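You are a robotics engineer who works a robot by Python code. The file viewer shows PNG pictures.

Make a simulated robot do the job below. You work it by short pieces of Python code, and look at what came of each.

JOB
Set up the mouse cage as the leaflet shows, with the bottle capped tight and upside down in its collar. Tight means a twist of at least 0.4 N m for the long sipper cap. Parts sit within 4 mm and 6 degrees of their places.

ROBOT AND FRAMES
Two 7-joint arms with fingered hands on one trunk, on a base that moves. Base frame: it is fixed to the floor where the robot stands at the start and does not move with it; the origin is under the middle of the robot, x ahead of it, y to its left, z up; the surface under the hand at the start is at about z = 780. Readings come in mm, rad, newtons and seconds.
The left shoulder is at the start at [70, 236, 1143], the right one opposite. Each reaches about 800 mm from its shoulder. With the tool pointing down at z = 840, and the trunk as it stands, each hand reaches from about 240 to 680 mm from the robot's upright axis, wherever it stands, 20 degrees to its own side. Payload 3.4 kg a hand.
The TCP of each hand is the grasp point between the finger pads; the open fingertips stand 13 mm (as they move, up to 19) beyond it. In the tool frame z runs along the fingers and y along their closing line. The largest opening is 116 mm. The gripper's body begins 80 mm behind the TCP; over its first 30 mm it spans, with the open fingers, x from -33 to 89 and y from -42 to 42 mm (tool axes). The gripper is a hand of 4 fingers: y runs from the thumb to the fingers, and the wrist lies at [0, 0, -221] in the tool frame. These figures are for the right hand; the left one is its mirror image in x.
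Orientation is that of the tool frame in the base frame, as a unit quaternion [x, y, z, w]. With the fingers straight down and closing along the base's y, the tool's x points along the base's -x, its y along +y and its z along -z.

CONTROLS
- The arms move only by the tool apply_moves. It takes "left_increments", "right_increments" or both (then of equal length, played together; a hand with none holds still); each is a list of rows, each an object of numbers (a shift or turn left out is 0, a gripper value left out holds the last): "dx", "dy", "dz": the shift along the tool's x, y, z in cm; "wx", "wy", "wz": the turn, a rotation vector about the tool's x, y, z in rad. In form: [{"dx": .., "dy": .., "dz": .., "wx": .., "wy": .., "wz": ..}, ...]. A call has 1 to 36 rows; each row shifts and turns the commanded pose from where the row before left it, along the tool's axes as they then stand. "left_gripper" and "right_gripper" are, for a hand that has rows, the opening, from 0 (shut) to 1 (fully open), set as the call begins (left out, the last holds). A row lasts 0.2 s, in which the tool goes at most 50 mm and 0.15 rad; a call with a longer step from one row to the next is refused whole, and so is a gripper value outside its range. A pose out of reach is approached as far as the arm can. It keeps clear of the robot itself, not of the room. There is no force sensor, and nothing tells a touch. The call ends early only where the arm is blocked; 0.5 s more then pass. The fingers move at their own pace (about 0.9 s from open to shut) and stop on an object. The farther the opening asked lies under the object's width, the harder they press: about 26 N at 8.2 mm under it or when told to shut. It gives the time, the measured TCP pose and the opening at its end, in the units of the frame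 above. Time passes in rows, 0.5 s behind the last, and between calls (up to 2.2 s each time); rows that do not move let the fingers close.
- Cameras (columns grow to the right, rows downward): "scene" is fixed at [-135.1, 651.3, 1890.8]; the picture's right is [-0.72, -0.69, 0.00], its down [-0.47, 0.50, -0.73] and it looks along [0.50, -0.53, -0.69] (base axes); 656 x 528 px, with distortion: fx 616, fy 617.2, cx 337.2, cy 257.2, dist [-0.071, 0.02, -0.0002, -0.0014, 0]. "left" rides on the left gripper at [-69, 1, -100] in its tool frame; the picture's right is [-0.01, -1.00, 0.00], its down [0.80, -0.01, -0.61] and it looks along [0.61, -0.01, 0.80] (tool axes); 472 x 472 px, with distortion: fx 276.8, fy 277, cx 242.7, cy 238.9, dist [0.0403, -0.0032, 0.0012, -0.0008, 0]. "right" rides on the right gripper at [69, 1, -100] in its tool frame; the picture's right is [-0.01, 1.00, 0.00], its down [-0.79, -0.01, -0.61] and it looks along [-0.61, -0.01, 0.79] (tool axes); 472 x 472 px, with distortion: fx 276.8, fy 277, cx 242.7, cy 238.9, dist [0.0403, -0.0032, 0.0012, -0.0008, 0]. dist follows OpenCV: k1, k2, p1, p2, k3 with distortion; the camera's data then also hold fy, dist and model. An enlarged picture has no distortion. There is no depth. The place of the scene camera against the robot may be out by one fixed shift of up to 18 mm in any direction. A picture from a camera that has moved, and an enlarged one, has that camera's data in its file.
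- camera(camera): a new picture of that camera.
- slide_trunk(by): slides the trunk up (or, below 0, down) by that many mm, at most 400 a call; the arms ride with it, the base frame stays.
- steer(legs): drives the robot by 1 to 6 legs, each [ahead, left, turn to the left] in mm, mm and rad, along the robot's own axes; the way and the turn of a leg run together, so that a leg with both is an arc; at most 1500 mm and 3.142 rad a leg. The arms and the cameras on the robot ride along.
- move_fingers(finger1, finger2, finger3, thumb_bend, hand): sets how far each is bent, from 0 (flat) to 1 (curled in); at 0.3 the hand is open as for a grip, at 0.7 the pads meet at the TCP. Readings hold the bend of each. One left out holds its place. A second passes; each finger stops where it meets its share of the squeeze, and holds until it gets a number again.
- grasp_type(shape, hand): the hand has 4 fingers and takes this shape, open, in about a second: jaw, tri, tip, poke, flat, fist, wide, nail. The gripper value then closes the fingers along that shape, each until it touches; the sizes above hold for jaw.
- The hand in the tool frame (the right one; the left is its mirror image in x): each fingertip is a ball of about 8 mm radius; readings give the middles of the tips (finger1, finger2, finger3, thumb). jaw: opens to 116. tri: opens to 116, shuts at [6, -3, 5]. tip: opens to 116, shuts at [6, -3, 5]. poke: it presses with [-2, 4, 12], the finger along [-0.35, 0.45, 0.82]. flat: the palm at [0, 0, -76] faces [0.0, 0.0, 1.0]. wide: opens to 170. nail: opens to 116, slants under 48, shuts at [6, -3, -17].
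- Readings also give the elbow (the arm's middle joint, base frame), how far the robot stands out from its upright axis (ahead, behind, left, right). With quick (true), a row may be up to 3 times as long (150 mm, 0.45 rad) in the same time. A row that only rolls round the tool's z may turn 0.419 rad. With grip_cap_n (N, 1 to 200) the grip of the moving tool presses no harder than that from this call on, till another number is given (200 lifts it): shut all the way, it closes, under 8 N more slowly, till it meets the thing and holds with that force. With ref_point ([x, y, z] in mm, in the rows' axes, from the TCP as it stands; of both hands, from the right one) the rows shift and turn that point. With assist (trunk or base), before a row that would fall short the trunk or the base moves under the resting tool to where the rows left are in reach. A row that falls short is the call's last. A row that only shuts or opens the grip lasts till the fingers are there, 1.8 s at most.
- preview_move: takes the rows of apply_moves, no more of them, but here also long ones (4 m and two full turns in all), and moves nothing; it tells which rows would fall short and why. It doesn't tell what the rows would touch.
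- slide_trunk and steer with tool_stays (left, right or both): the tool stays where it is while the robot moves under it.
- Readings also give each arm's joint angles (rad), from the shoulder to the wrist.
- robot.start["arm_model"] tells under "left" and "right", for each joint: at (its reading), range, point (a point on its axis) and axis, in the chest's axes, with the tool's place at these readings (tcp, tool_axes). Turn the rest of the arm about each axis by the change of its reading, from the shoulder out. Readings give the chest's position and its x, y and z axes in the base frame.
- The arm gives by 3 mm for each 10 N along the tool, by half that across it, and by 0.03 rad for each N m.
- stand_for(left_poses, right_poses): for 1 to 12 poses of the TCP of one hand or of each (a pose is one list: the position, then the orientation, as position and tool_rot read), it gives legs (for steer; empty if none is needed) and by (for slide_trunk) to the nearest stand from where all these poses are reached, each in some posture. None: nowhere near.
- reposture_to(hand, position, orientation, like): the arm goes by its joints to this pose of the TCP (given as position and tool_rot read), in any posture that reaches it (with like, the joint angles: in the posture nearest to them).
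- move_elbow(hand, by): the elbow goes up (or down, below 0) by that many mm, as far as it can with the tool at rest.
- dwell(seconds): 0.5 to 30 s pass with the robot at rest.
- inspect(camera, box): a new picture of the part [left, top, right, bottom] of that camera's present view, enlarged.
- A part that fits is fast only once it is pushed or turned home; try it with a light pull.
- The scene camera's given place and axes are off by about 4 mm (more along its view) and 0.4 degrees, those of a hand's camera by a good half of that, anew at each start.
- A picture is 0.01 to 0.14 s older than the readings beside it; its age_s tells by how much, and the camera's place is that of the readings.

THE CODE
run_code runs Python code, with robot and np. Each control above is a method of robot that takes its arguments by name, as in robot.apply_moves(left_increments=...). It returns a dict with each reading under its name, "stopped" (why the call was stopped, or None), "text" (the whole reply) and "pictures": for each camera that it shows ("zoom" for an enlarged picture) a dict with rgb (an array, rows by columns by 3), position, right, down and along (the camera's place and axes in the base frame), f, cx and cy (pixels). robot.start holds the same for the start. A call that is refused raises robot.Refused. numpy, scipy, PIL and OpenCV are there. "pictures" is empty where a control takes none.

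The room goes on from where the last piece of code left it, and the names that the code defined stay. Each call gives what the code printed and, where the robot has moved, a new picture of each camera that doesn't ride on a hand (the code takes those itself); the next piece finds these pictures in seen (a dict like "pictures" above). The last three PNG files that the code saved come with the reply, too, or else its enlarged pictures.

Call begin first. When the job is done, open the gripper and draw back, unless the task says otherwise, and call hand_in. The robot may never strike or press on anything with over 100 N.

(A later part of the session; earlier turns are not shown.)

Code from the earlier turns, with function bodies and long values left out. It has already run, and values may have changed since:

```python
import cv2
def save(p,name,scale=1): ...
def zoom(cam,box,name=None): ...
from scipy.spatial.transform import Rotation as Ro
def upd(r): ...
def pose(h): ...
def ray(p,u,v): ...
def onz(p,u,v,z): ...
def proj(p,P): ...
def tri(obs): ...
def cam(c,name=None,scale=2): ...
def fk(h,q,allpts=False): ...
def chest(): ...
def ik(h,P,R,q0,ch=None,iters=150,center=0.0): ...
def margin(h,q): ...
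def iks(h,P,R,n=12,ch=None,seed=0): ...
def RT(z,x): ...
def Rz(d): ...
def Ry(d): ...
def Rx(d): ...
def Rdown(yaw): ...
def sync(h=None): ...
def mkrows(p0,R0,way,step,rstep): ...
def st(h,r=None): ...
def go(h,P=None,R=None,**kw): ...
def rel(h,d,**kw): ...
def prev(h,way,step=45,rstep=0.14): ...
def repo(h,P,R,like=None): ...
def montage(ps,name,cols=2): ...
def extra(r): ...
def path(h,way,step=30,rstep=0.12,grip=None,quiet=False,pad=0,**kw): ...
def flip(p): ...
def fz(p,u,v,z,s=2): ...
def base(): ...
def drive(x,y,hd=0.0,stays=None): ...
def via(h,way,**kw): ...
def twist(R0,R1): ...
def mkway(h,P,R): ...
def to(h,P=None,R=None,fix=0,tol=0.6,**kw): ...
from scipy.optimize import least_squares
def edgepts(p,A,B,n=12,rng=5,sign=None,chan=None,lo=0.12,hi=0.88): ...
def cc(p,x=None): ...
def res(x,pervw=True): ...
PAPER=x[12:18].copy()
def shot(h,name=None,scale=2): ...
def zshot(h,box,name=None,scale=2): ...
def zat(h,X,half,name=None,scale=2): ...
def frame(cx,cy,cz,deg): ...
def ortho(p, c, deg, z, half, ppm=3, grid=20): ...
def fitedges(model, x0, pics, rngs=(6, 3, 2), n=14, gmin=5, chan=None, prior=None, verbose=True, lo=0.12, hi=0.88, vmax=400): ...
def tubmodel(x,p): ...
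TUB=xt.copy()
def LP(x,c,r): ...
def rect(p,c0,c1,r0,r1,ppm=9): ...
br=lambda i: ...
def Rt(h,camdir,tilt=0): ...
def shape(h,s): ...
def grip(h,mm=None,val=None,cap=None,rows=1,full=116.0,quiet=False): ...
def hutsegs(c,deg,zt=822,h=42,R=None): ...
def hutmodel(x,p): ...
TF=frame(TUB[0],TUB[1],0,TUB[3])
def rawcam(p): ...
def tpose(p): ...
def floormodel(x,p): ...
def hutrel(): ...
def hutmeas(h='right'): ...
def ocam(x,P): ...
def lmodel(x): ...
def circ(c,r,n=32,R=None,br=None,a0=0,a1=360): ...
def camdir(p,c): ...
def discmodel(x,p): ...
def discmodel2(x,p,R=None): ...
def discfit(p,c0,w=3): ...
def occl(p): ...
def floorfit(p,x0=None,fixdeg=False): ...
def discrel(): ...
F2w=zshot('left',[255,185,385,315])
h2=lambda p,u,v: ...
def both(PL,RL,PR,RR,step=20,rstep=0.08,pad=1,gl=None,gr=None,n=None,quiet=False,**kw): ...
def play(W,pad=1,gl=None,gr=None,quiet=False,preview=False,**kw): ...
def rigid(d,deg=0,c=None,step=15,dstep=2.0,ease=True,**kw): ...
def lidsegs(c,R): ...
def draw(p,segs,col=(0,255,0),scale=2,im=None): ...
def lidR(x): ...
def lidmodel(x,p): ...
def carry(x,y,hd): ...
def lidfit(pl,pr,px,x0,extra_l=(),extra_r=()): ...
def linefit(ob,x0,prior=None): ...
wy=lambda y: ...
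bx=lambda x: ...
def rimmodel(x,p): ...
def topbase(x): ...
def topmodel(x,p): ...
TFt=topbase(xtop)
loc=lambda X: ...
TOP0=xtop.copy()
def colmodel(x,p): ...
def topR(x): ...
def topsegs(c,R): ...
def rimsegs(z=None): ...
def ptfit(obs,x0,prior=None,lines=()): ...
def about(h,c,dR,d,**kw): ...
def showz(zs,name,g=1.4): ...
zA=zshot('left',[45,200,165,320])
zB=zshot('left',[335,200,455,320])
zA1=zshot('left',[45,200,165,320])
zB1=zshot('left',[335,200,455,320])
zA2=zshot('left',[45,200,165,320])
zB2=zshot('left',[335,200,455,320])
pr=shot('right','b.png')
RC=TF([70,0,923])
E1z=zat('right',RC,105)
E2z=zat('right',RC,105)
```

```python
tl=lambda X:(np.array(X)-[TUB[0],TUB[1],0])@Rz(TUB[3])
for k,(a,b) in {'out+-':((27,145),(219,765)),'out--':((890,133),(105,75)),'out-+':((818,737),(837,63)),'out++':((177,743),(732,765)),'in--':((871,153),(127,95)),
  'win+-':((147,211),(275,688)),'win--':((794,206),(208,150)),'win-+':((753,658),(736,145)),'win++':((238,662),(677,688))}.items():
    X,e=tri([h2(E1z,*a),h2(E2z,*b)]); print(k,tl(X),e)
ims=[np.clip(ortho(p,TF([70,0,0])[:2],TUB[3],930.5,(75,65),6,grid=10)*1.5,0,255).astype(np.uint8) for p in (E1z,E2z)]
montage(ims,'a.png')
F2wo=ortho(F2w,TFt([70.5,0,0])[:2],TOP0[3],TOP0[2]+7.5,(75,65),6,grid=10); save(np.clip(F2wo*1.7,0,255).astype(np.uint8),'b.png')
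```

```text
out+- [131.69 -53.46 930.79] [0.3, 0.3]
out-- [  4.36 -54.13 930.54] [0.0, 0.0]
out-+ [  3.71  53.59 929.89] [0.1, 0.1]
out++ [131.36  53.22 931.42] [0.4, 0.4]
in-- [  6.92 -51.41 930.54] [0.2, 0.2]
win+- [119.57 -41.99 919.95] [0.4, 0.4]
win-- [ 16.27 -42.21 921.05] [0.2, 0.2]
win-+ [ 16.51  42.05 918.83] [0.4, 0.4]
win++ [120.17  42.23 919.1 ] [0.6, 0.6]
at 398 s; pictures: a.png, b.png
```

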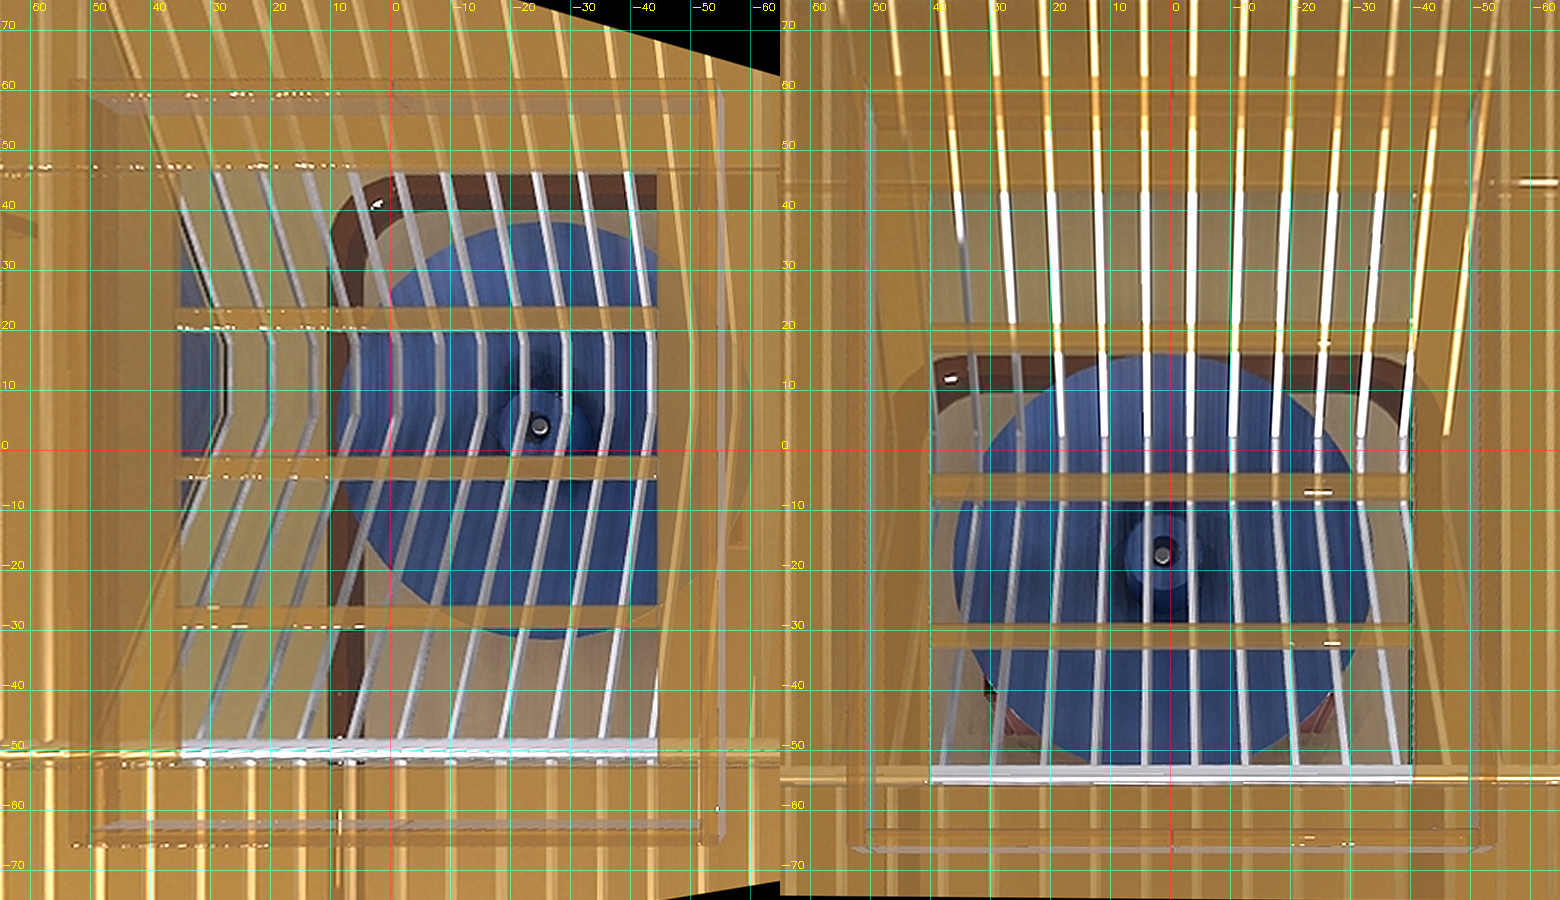

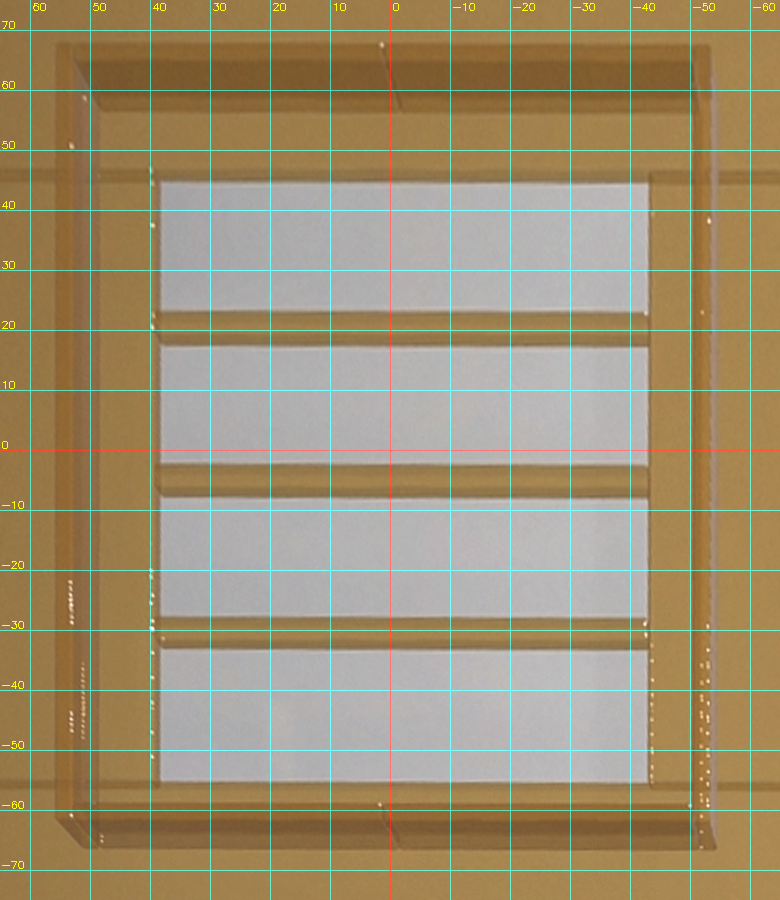

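```python
REC=np.array([67.9,-0.1]); ZW=930.6; ZF=922.4
to('right',[560,-620,1080],Rt('right',185),step=40)
shape('right','jaw')
drive(40,-200,base()[2])
PF=frame(PAPER[0],PAPER[1],0,np.degrees(PAPER[3])); pdeg=np.degrees(PAPER[3])
Rg=Rt('right',pdeg+180)
to('right',PF([-30,0,900]),Rg,step=35)
to('right',PF([-30,0,835]),Rg,step=20,pad=2)
def papermodel(x,p):
    R=topR(x); c=np.array(x[:3]); L=lambda a,b:c+R@np.array([a,b,0.]); o=L(0,0)
    E=[(L(60,-50),L(60,50)),(L(-60,-50),L(-60,50)),(L(-62,50),L(-50,50)),(L(-62,-50),L(-50,-50)),(L(5,50),L(60,50)),(L(5,-50),L(60,-50))]
    return [(a,b,o) for a,b in E]
p=shot('right'); xp,_=fitedges(papermodel,[*PAPER[:3],pdeg,0,0],[p],prior=lambda x:[x[4]*10,x[5]*10],rngs=(4,2)); tp,tR=tpose(p)
d=frame(*xp[:4])([-30,0,5.0])-tp; print(d)
rel('right',d,step=8,pad=2)
p=shot('right'); xp,_=fitedges(papermodel,[*PAPER[:3],pdeg,0,0],[p],prior=lambda x:[x[4]*10,x[5]*10],rngs=(4,2)); tp,tR=tpose(p)
d=frame(*xp[:4])([-30,0,5.0])-tp; print(d)
save(draw(p,papermodel(xp,p)),'a.png')
```

```text
right t 399.3 pos [ 560.  -621.  1077.9] err [ 0.  -1.  -2.1] rerr(deg) [ 0.12 -0.22 -0.07] gap 169.6 q [ 1.97  0.87 -1.57  1.78 -1.25  1.8   2.35] stopped None
base [  36.7  -203.5    -0.08] stopped None {} out [497.0, 263.0, 571.0, 492.0]
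left [ 424.1  118.3 1050.9]
right [ 464.6 -440.5 1077.9]
right t 404.2 pos [ 437.6 -399.8  899.8] err [-0.09 -0.04 -0.2 ] rerr(deg) [ 0.11 -0.01  0.1 ] gap 116.0 q [ 1.71  0.88 -1.78  2.04 -1.54  1.43  2.73] stopped None
right t 405.5 pos [ 437.  -398.6  835. ] err [-0.69  1.16  0.  ] rerr(deg) [ 0.23 -0.01  0.21] gap 116.0 q [ 1.58  0.85 -1.85  2.   -1.68  1.32  2.75] stopped None
n 82 med 0.08 x [ 468.45 -402.56  795.58   -5.35    0.     -0.04]
[  1.05  -1.11 -35.34]
right t 407.0 pos [ 438.4 -402.   799.9] err [-0.34 -1.14  0.24] rerr(deg) [ 0.23 -0.01  0.21] gap 116.0 q [ 1.51  0.83 -1.89  1.95 -1.75  1.25  2.74] stopped None
n 80 med 0.18 x [ 466.85 -401.88  795.69   -5.3     0.     -0.31]
[-0.75  1.06  0.26]
at 407 s; pictures: scene, a.png
```

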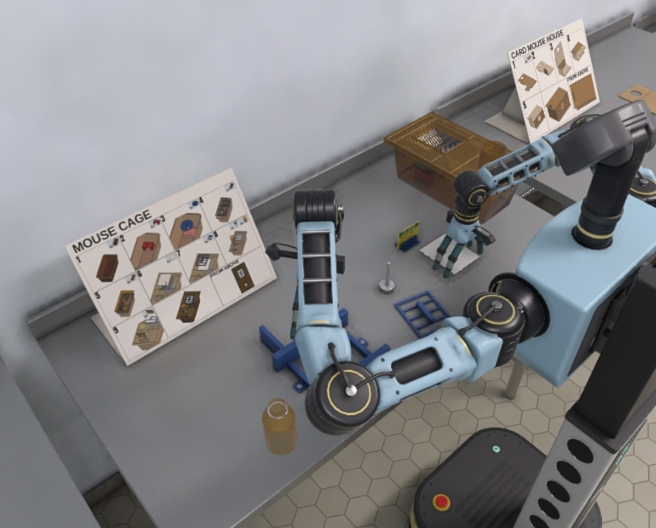

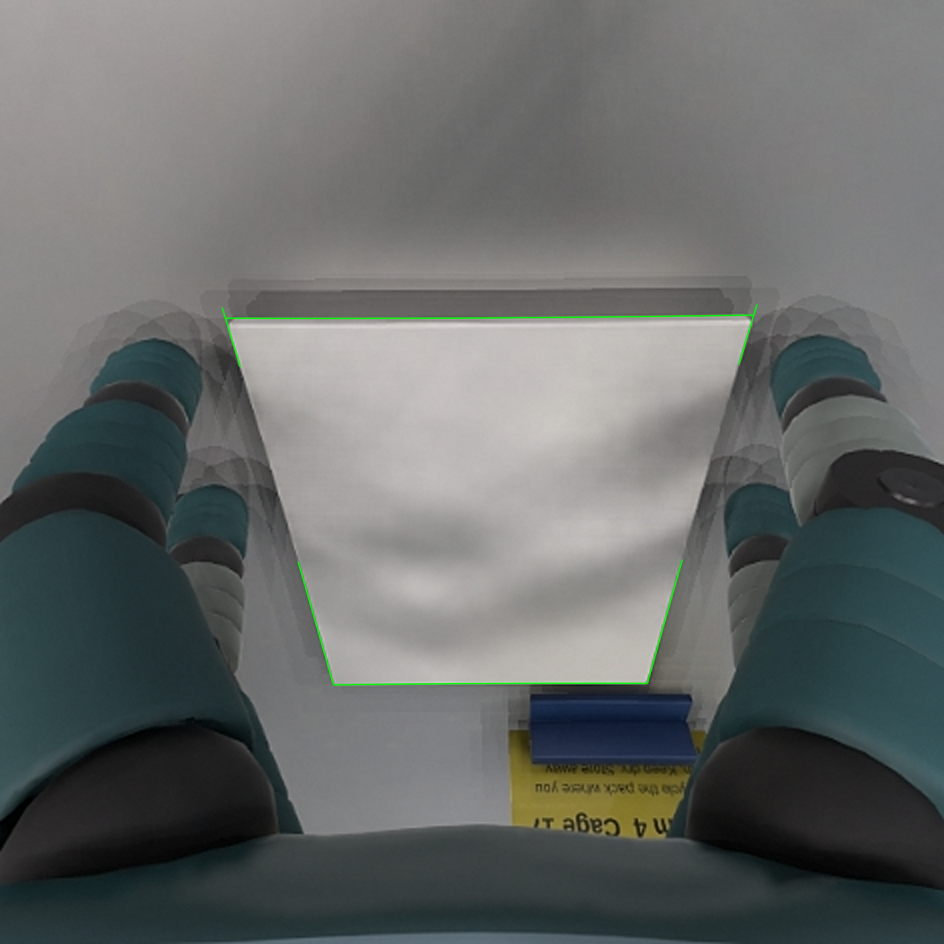

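```python
rel('right',[-0.5,1.0,0.3],step=8,pad=1,quiet=True)
grip('right',val=0,cap=6)
def paperfit(x0,w=0.1):
    p=shot('right'); xp,_=fitedges(papermodel,x0,[p],prior=lambda x:[x[4]*w,x[5]*w],rngs=(5,3,2)); tp,tR=tpose(p)
    H=(tR.T@(xp[:3]-tp),tR.T@topR(xp)); print('in hand',H[0],np.degrees(Ro.from_matrix(Rdown(180)@H[1]).as_rotvec())); return p,xp,H
p,xp,PH=paperfit(xp); i1=draw(p,papermodel(xp,p))
rel('right',[0,0,40],step=6,pad=2)
p,xp,PH=paperfit(xp+[0,0,40,0,0,0]); montage([i1,draw(p,papermodel(xp,p))],'a.png')
zoom('scene',[400,200,500,280],'b.png')
```

```text
right gap 97.3 bend [0.36, 0.36, 0.37, 0.38] tips [[19.1, 57.1, 5.1], [-17.9, 57.1, 5.3], [-18.4, -54.8, 5.5], [18.1, -54.1, 4.4]] pos [437.2, -400.8, 801.5] {} None
n 80 med 0.19 x [ 466.95 -403.46  794.29   -5.74   -0.05   -0.06]
in hand [-29.47   0.74   5.34] [-0.18 -0.05 -0.55]
right t 410.9 pos [ 436.9 -399.2  841.4] err [-1.34  0.66  1.44] rerr(deg) [-0.21  0.47  0.1 ] gap 97.2 q [ 1.59  0.84 -1.85  1.99 -1.67  1.33  2.75] stopped None
n 29 med 0.02 x [ 467.89 -402.36  833.81   -5.87   -0.32    0.03]
in hand [-30.04  -2.49   6.6 ] [-0.13 -0.29 -0.57]
at 411 s; pictures: scene, a.png, b.png
```

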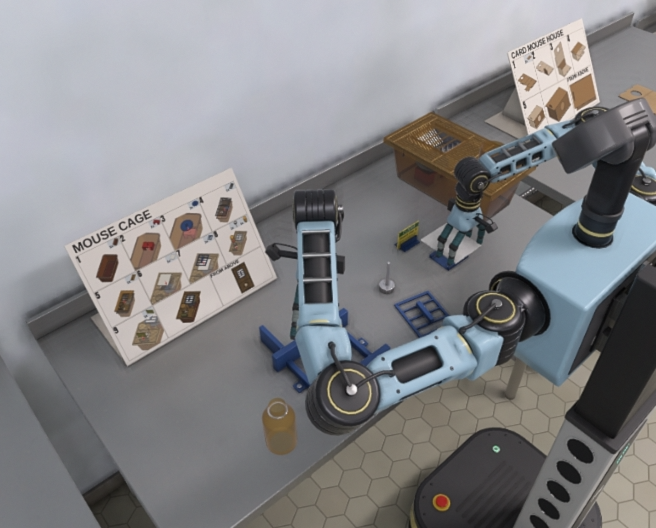

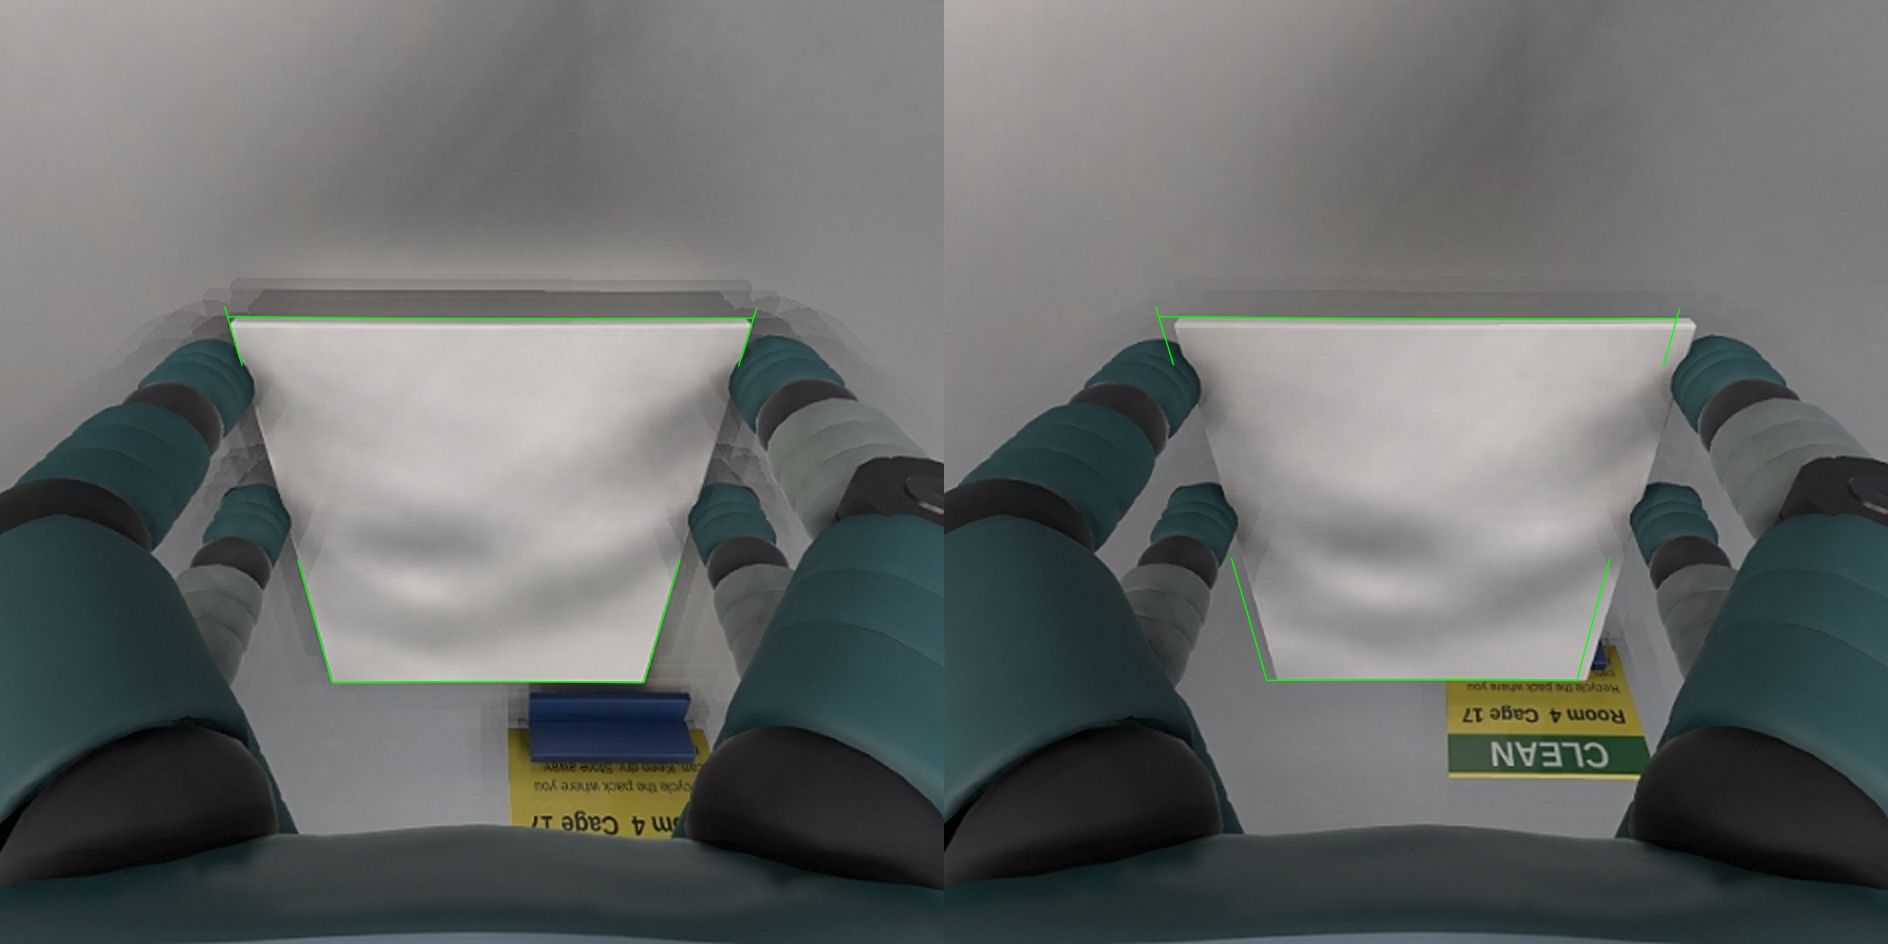

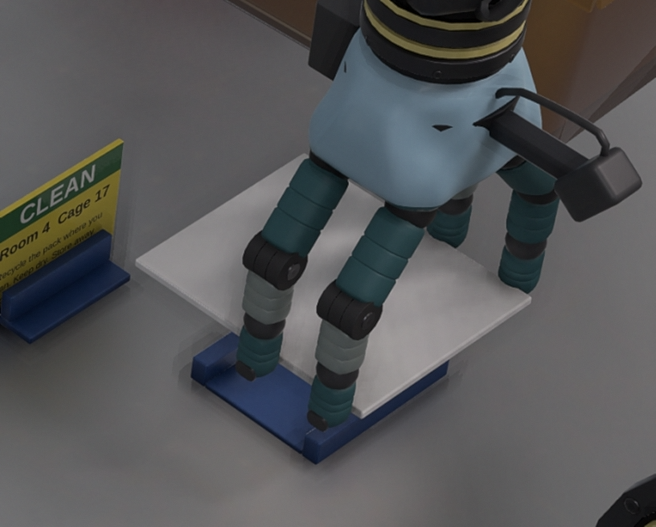

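```python
PH=(np.array([-29.47,0.74,5.34]),PH[1])
def paperinit(H):
    tp,tR=pose('right'); c=tp+tR@H[0]; R=tR@H[1]; yaw=np.degrees(np.arctan2(R[1,0],R[0,0])); rv=np.degrees(Ro.from_matrix(R@Rz(yaw).T).as_rotvec()); return np.array([*c,yaw,rv[0],rv[1]])
rel('right',[20,0,190],step=25)
drive(140,-385,base()[2])
Rpp=Rz(TUB[3])@Ry(10); Rh=Rpp@PH[1].T
# far top edge of the sheet 1.2 mm short of the far wall
def papertarget(zfar,xfar=REC[0]+60.0): 
    c=TF([xfar,REC[1],zfar])-Rpp@np.array([60,0,0]); return c-Rh@PH[0]
to('right',[*papertarget(990)[:2],1030],Rh,step=25,rstep=0.08)
to('right',papertarget(950),Rh,step=15,pad=2)
p,xp,PH=paperfit(paperinit(PH))
def recsegs(x=None,z=ZW):
    F=TF if x is None else frame(x[0],x[1],x[2],x[3]); E=[]
    for l,w in ((61.2,51.2),(63.7,53.7)):
        C=[F([REC[0]+a*l,REC[1]+b*w,z]) for a,b in ((1,1),(1,-1),(-1,-1),(-1,1))]; E+=[(C[i],C[(i+1)%4]) for i in range(4)]
    return E
save(draw(p,recsegs(),col=(255,0,0),im=draw(p,papermodel(xp,p))),'a.png')
zA=zshot('right',[90,90,400,400]); save(np.clip(zA['rgb']*1.4,0,255).astype(np.uint8),'b.png',2)
```

```text
right t 413.1 pos [ 459.2 -398.7 1029.2] err [ 0.96  1.16 -0.76] rerr(deg) [-0.09  0.46  0.1 ] gap 97.2 q [ 1.91  0.8  -1.62  1.86 -1.29  1.69  2.65] stopped None
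base [ 138.6  -380.8    -0.08] stopped None {} out [488.0, 263.0, 572.0, 475.0]
left [ 525.3  -60.5 1050.6]
right [ 563.5 -578.6 1030.8]
right t 417.2 pos [ 676.3 -652.  1029.3] err [ 0.34 -0.86 -0.7 ] rerr(deg) [ 0.09  0.15 -0.28] gap 97.1 q [ 1.82  0.5  -1.66  1.   -1.31  1.87  2.06] stopped None
right t 418.4 pos [ 675.8 -650.4  970.4] err [-0.16  0.74 -0.53] rerr(deg) [ 0.14 -0.08  0.29] gap 97.1 q [ 1.72  0.54 -1.68  1.07 -1.35  1.75  2.07] stopped None
n 79 med 0.18 x [ 703.68 -652.1   958.75   -2.95    0.42   10.44]
in hand [-29.54   0.72   5.52] [-0.31  0.37 -0.66]
at 418 s; pictures: scene, a.png, b.png
```

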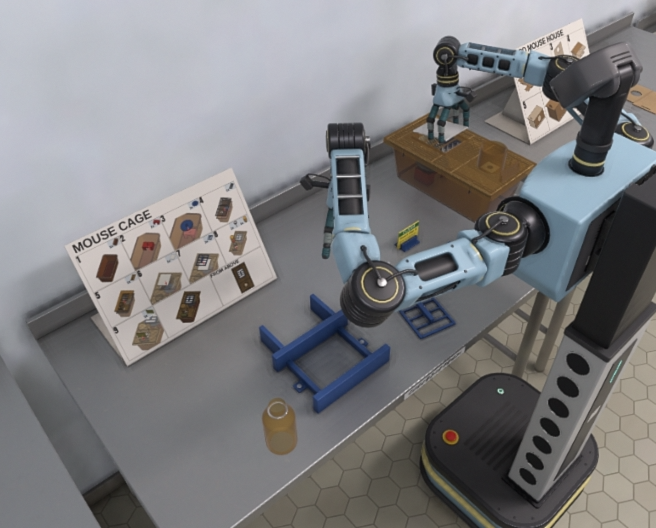

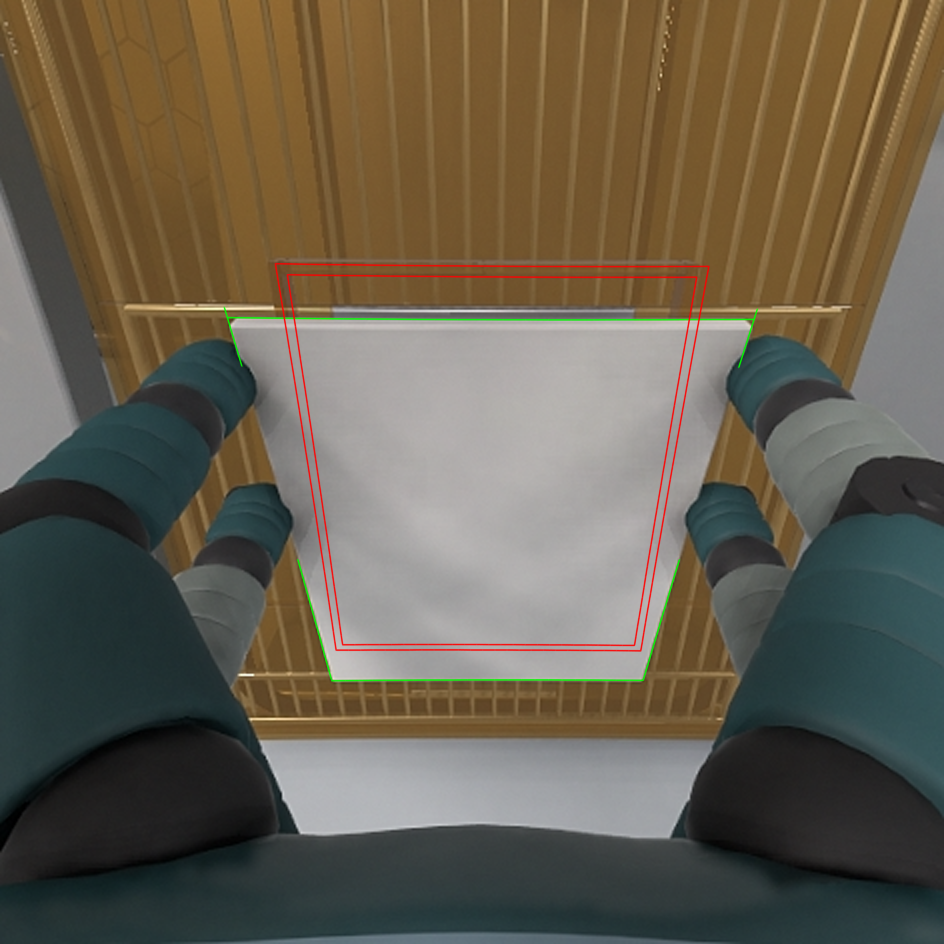

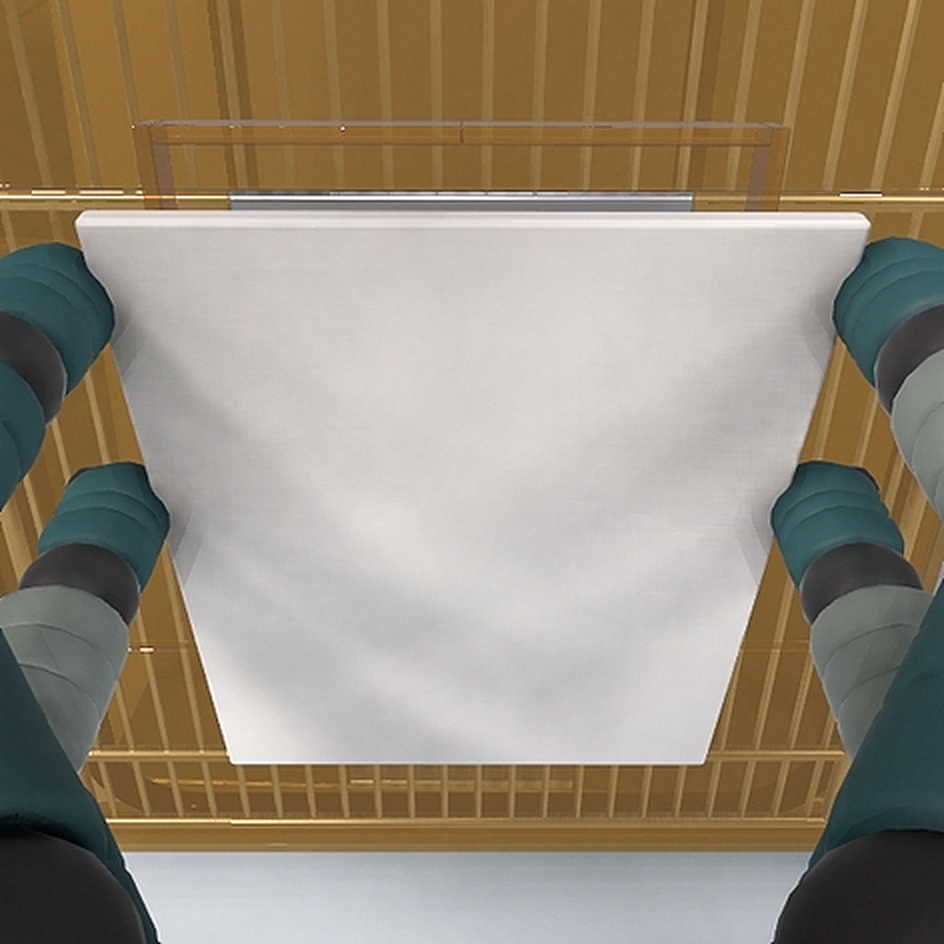

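```python
def recfit(z,pl_,pr_,extra=()):
    # near wall outer top corners (-y,+y) -> pose of the recess frame
    def rs(x):
        F=frame(x[0],x[1],x[2],x[3]); r=list(proj(z,F([-63.7,-53.7,0]))[0]-(np.array(pl_)/2-0.25))+list(proj(z,F([-63.7,53.7,0]))[0]-(np.array(pr_)/2-0.25))
        return r+[(x[2]-ZW)*0.5,(x[3]-TUB[3])*0.5]
    s=least_squares(rs,[*TF([*REC,ZW]),TUB[3]]); print('recess',s.x,tl(s.x[:3]),s.fun); return s.x
xr=recfit(zA,(134,130),(790,128))
def paperrel(xp,xr):
    R=topR(xp); C=np.array([xp[:3]+R@np.array([a*60,b*50,0.]) for a,b in ((1,1),(1,-1),(-1,-1),(-1,1))]); L=(C-xr[:3])@Rz(xr[3]); print('corners in recess frame',L.round(1).tolist(),'yaw',xp[3]-xr[3]); return L
L=paperrel(xp,xr)
to('left',[690,-430,1010],Rt('left',87,-25),step=45,rstep=0.14,pad=1)
zB=zat('left',TF([75,20,935]),90); save(np.clip(flip(zB)*1.4,0,255).astype(np.uint8),'a.png',2)
```

```text
recess [ 703.12 -653.04  929.57   -2.58] [ 68.    -1.6  929.57] [-0.12  0.    0.12  0.04 -0.52  0.23]
corners in recess frame [[59.8, 50.6, 18.2], [59.2, -49.4, 18.4], [-58.8, -48.6, 40.2], [-58.2, 51.4, 40.0]] yaw -0.3665262266056022
left t 421.3 pos [ 690.7 -434.2 1012. ] err [ 0.7 -4.2  2. ] rerr(deg) [ 0.15 -0.04 -0.15] gap 170.0 q [ 1.53  0.32 -1.27  1.22 -1.44  1.48  0.92] stopped None
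at 421 s; pictures: scene, a.png
```

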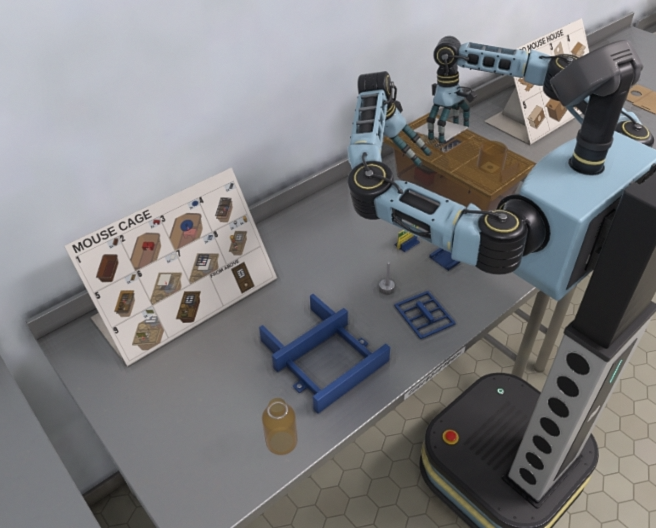

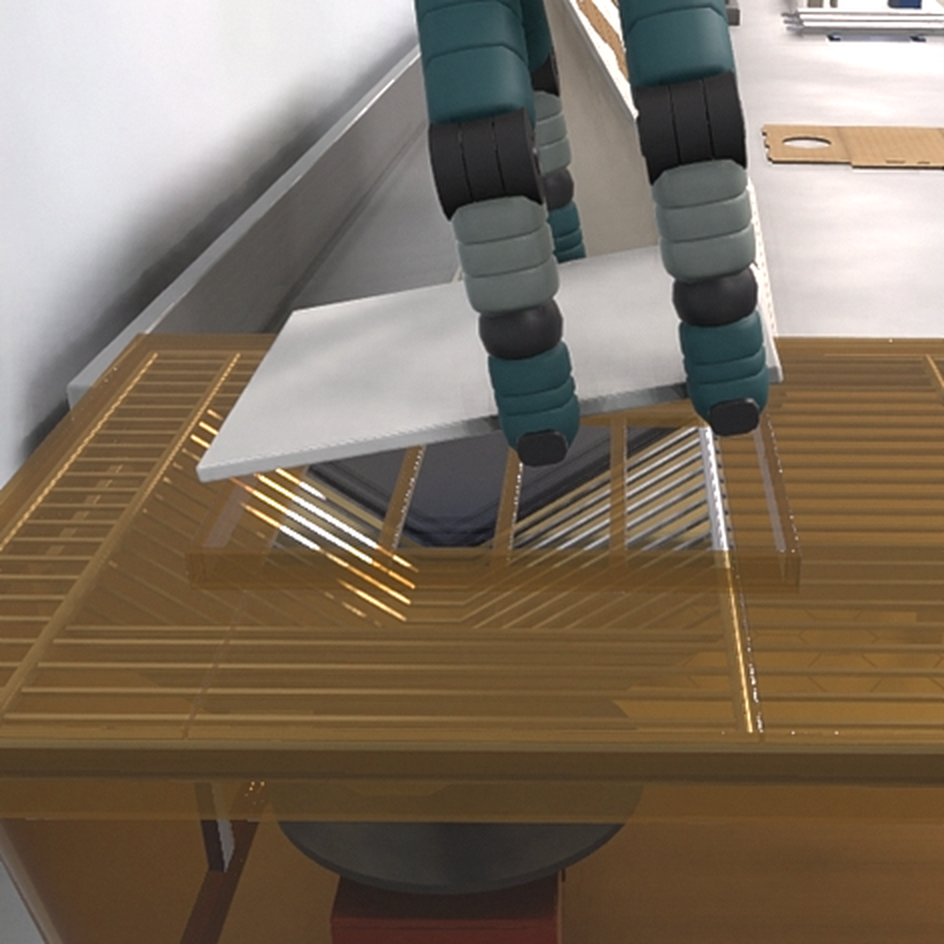

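```python
about('right',xp[:3],Rz(0.3),Rz(-3)@np.array([-1.5,-0.9,-14]),step=5,pad=2)
p,xp,PH=paperfit(paperinit(PH))
zA=zshot('right',[90,90,400,400]); zB=zat('left',TF([75,20,935]),75)
montage([cv2.resize(np.clip(i*1.4,0,255).astype(np.uint8),None,fx=2,fy=2,interpolation=cv2.INTER_CUBIC) for i in (zA['rgb'],flip(zB))],'a.png')
```

```text
right t 423.0 pos [ 674.2 -652.4  957.2] err [-0.21 -0.29  0.27] rerr(deg) [ 0.25 -0.08 -0.02] gap 97.1 q [ 1.7   0.56 -1.69  1.11 -1.36  1.72  2.08] stopped None
n 81 med 0.19 x [ 702.18 -652.15  946.39   -2.84    0.74   10.33]
in hand [-29.59   0.68   5.57] [-0.26  0.34 -0.63]
at 423 s; pictures: scene, a.png
```

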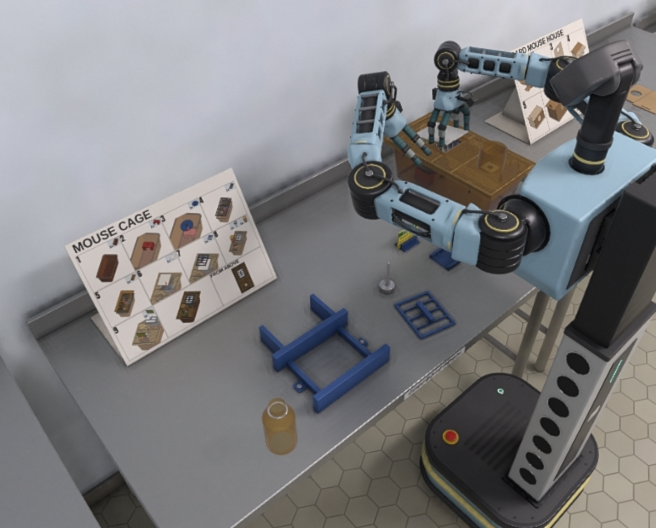

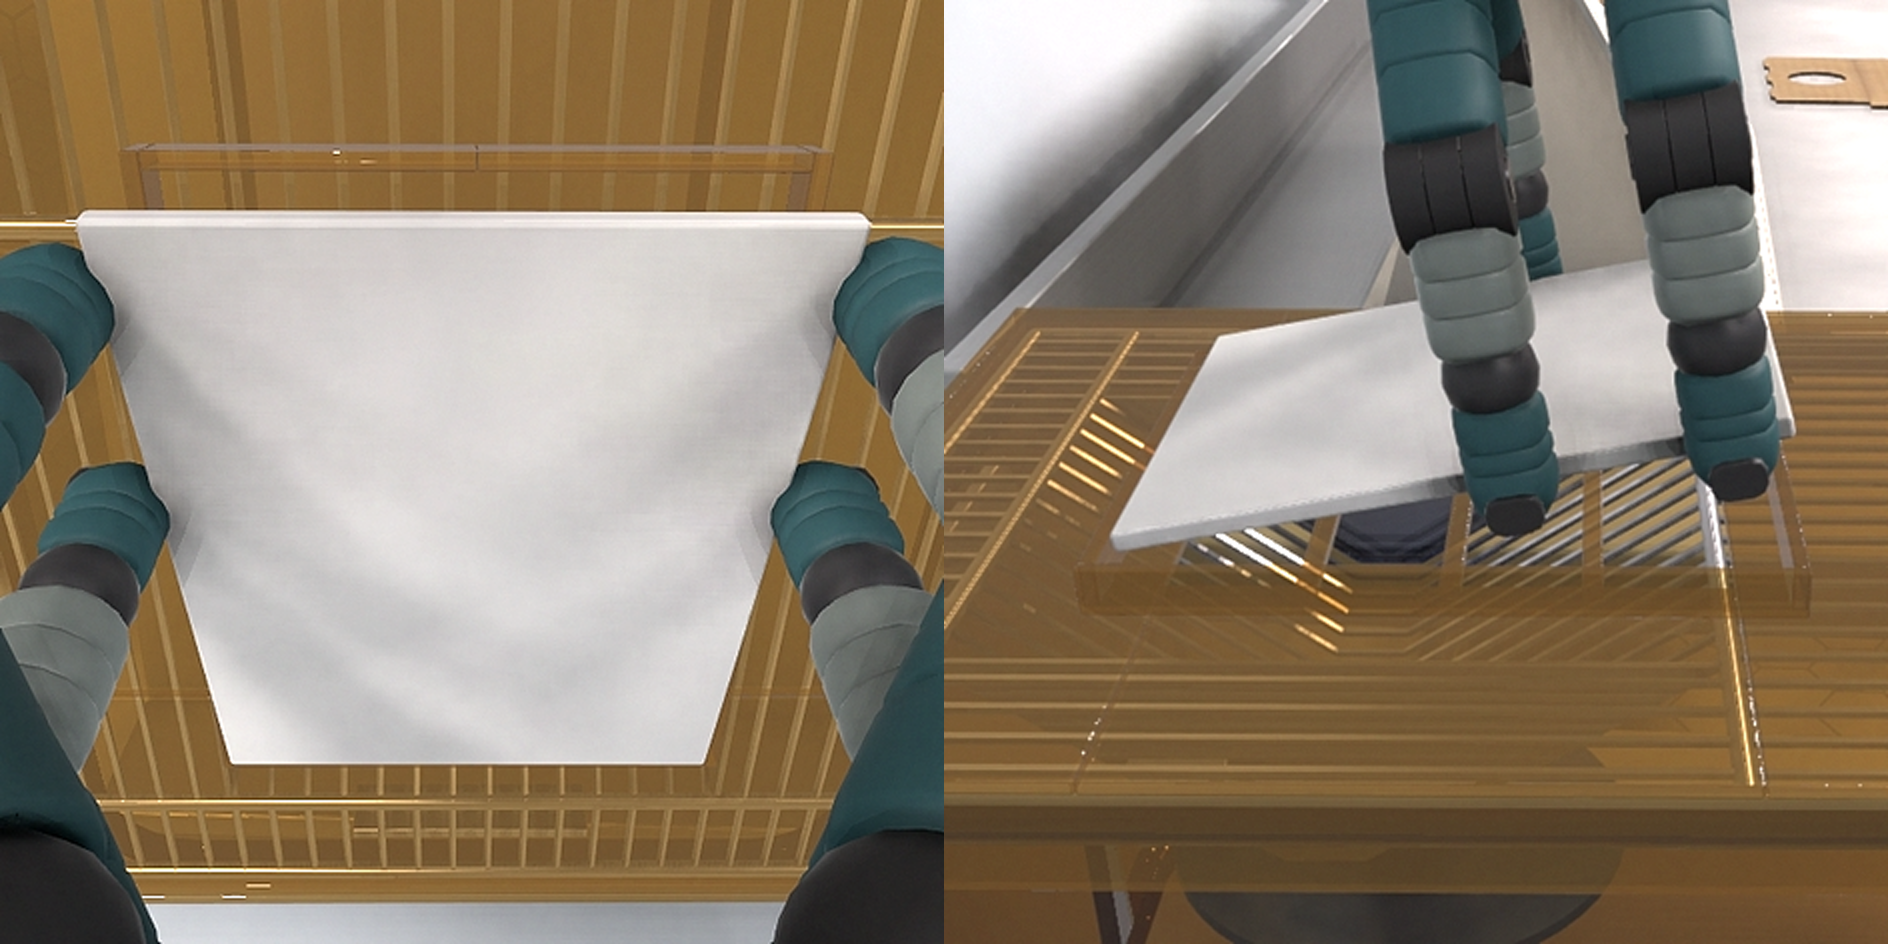

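```python
xr=recfit(zA,(122,153),(832,154)); L=paperrel(xp,xr)
dy=-(L[0,1]+L[1,1])/2
rel('right',Rz(-3)@np.array([0,dy,-L[0,2]-2.5]),step=2,pad=2)
p,xp,PH=paperfit(paperinit(PH))
zA=zshot('right',[90,90,400,400]); zB=zat('left',TF([75,20,935]),75)
def show2(zA,zB,name='a.png'): montage([cv2.resize(np.clip(i*1.4,0,255).astype(np.uint8),None,fx=2,fy=2,interpolation=cv2.INTER_CUBIC) for i in (zA['rgb'],flip(zB))],name)
show2(zA,zB)
```

```text
recess [ 703.77 -650.97  930.15   -2.8 ] [ 68.54   0.51 930.15] [-0.04 -0.    0.04  0.02 -0.23  0.12]
corners in recess frame [[57.6, 48.7, 5.7], [57.4, -51.3, 5.3], [-60.6, -51.2, 26.8], [-60.5, 48.8, 27.2]] yaw -0.04068605486293375
right t 424.4 pos [ 674.5 -651.6  949. ] err [ 0.03 -0.77  0.22] rerr(deg) [ 0.25 -0.08 -0.02] gap 97.1 q [ 1.69  0.56 -1.7   1.11 -1.36  1.71  2.08] stopped None
n 78 med 0.18 x [ 703.21 -652.91  937.33   -2.91    0.68   10.35]
in hand [-29.6    0.68   5.59] [-0.25  0.33 -0.63]
at 424 s; pictures: scene, a.png
```

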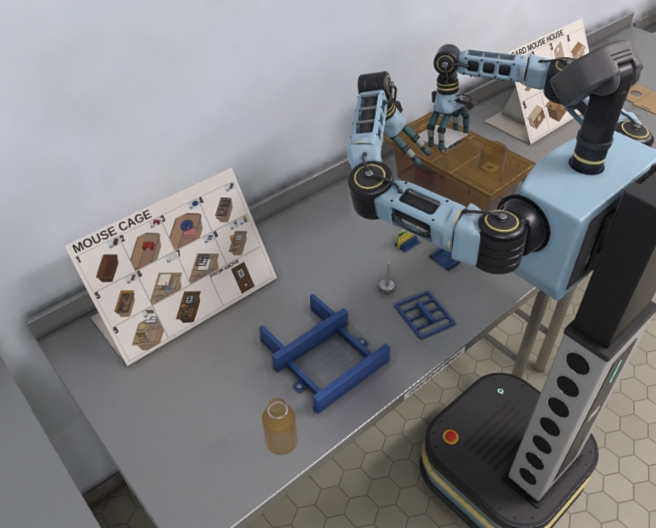

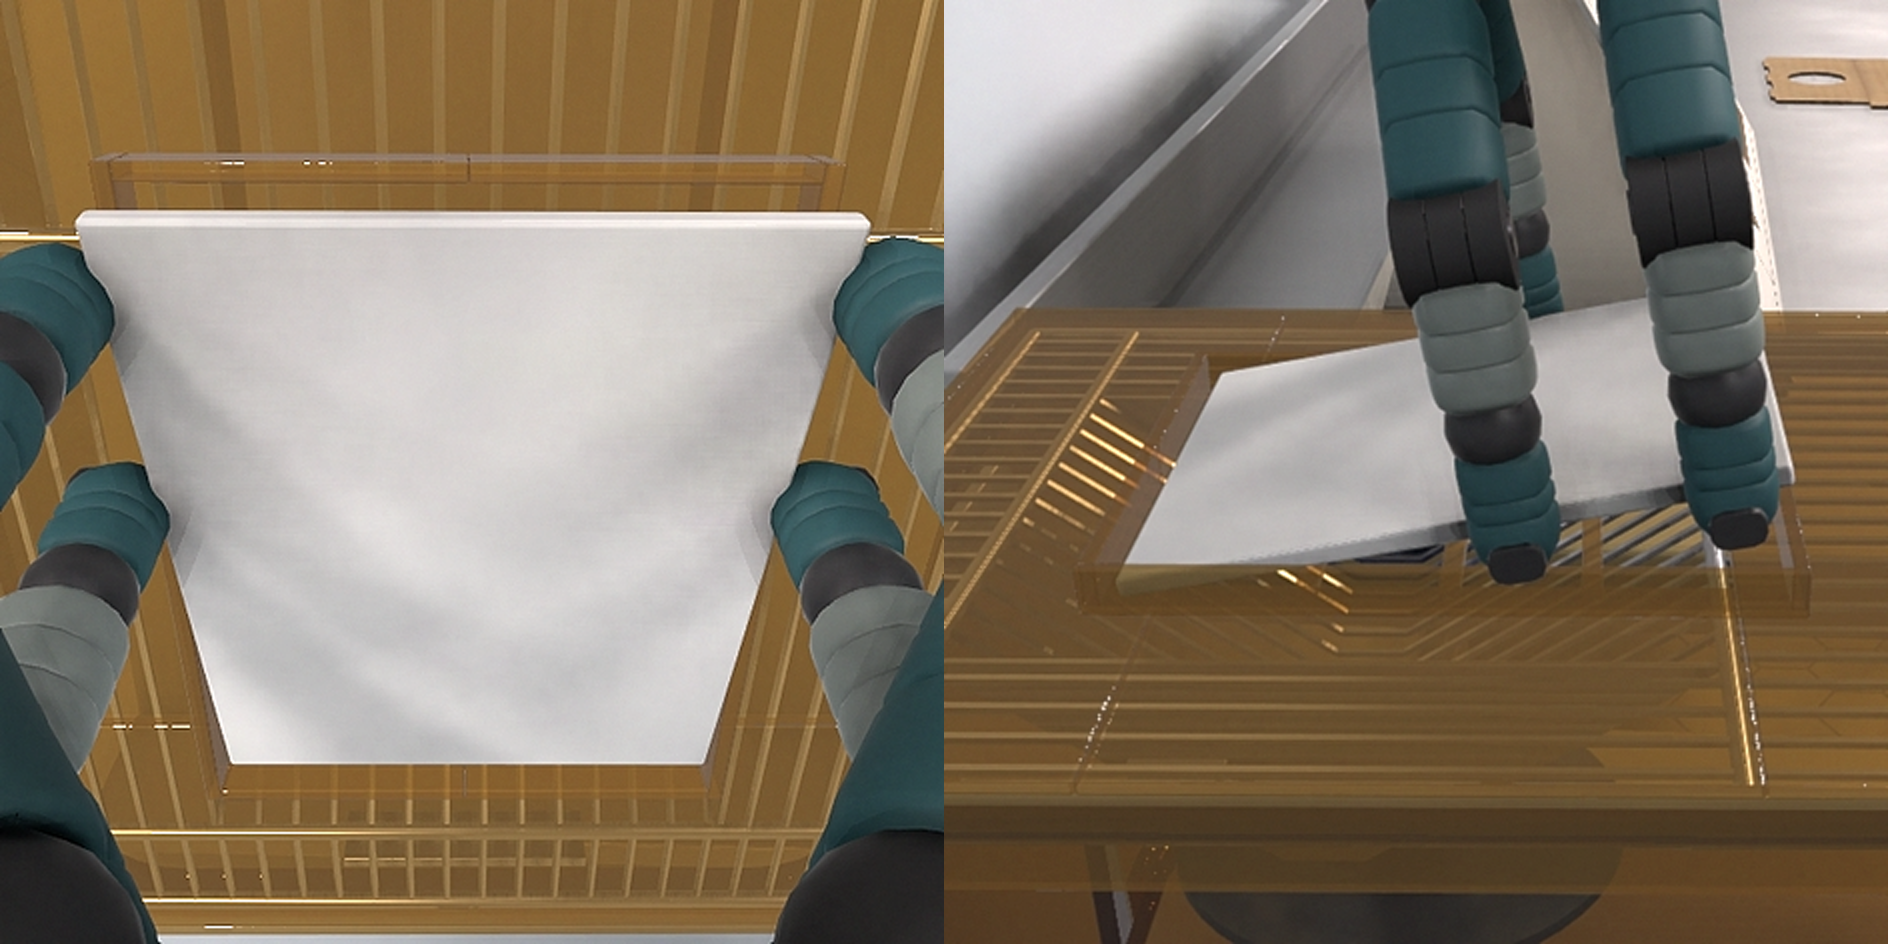

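```python
xr=recfit(zA,(90,163),(847,163)); L=paperrel(xp,xr)
rel('right',Rz(-3)@np.array([60.9-L[:2,0].mean(),-L[:,1].mean(),-2]),step=2,pad=2)
p,xp,PH=paperfit(paperinit(PH))
zA=zshot('right',[90,90,400,400]); zB=zat('left',TF([75,20,935]),75); show2(zA,zB,'a.png')
```

```text
recess [ 704.79 -653.06  930.13   -2.77] [ 69.68  -1.53 930.13] [-0.04 -0.    0.04  0.02 -0.24  0.14]
corners in recess frame [[57.6, 50.0, -3.5], [57.3, -50.0, -3.7], [-60.7, -49.8, 17.9], [-60.5, 50.2, 18.1]] yaw -0.13229356100938938
right t 425.5 pos [ 677.1 -651.8  946.7] err [-0.83 -0.72 -0.08] rerr(deg) [ 0.25 -0.08 -0.02] gap 97.1 q [ 1.68  0.55 -1.7   1.08 -1.37  1.71  2.07] stopped None
n 78 med 0.17 x [ 706.1  -652.26  936.57   -3.02    0.58   10.29]
in hand [-29.36   0.71   5.48] [-0.32  0.27 -0.67]
at 426 s; pictures: scene, a.png
```

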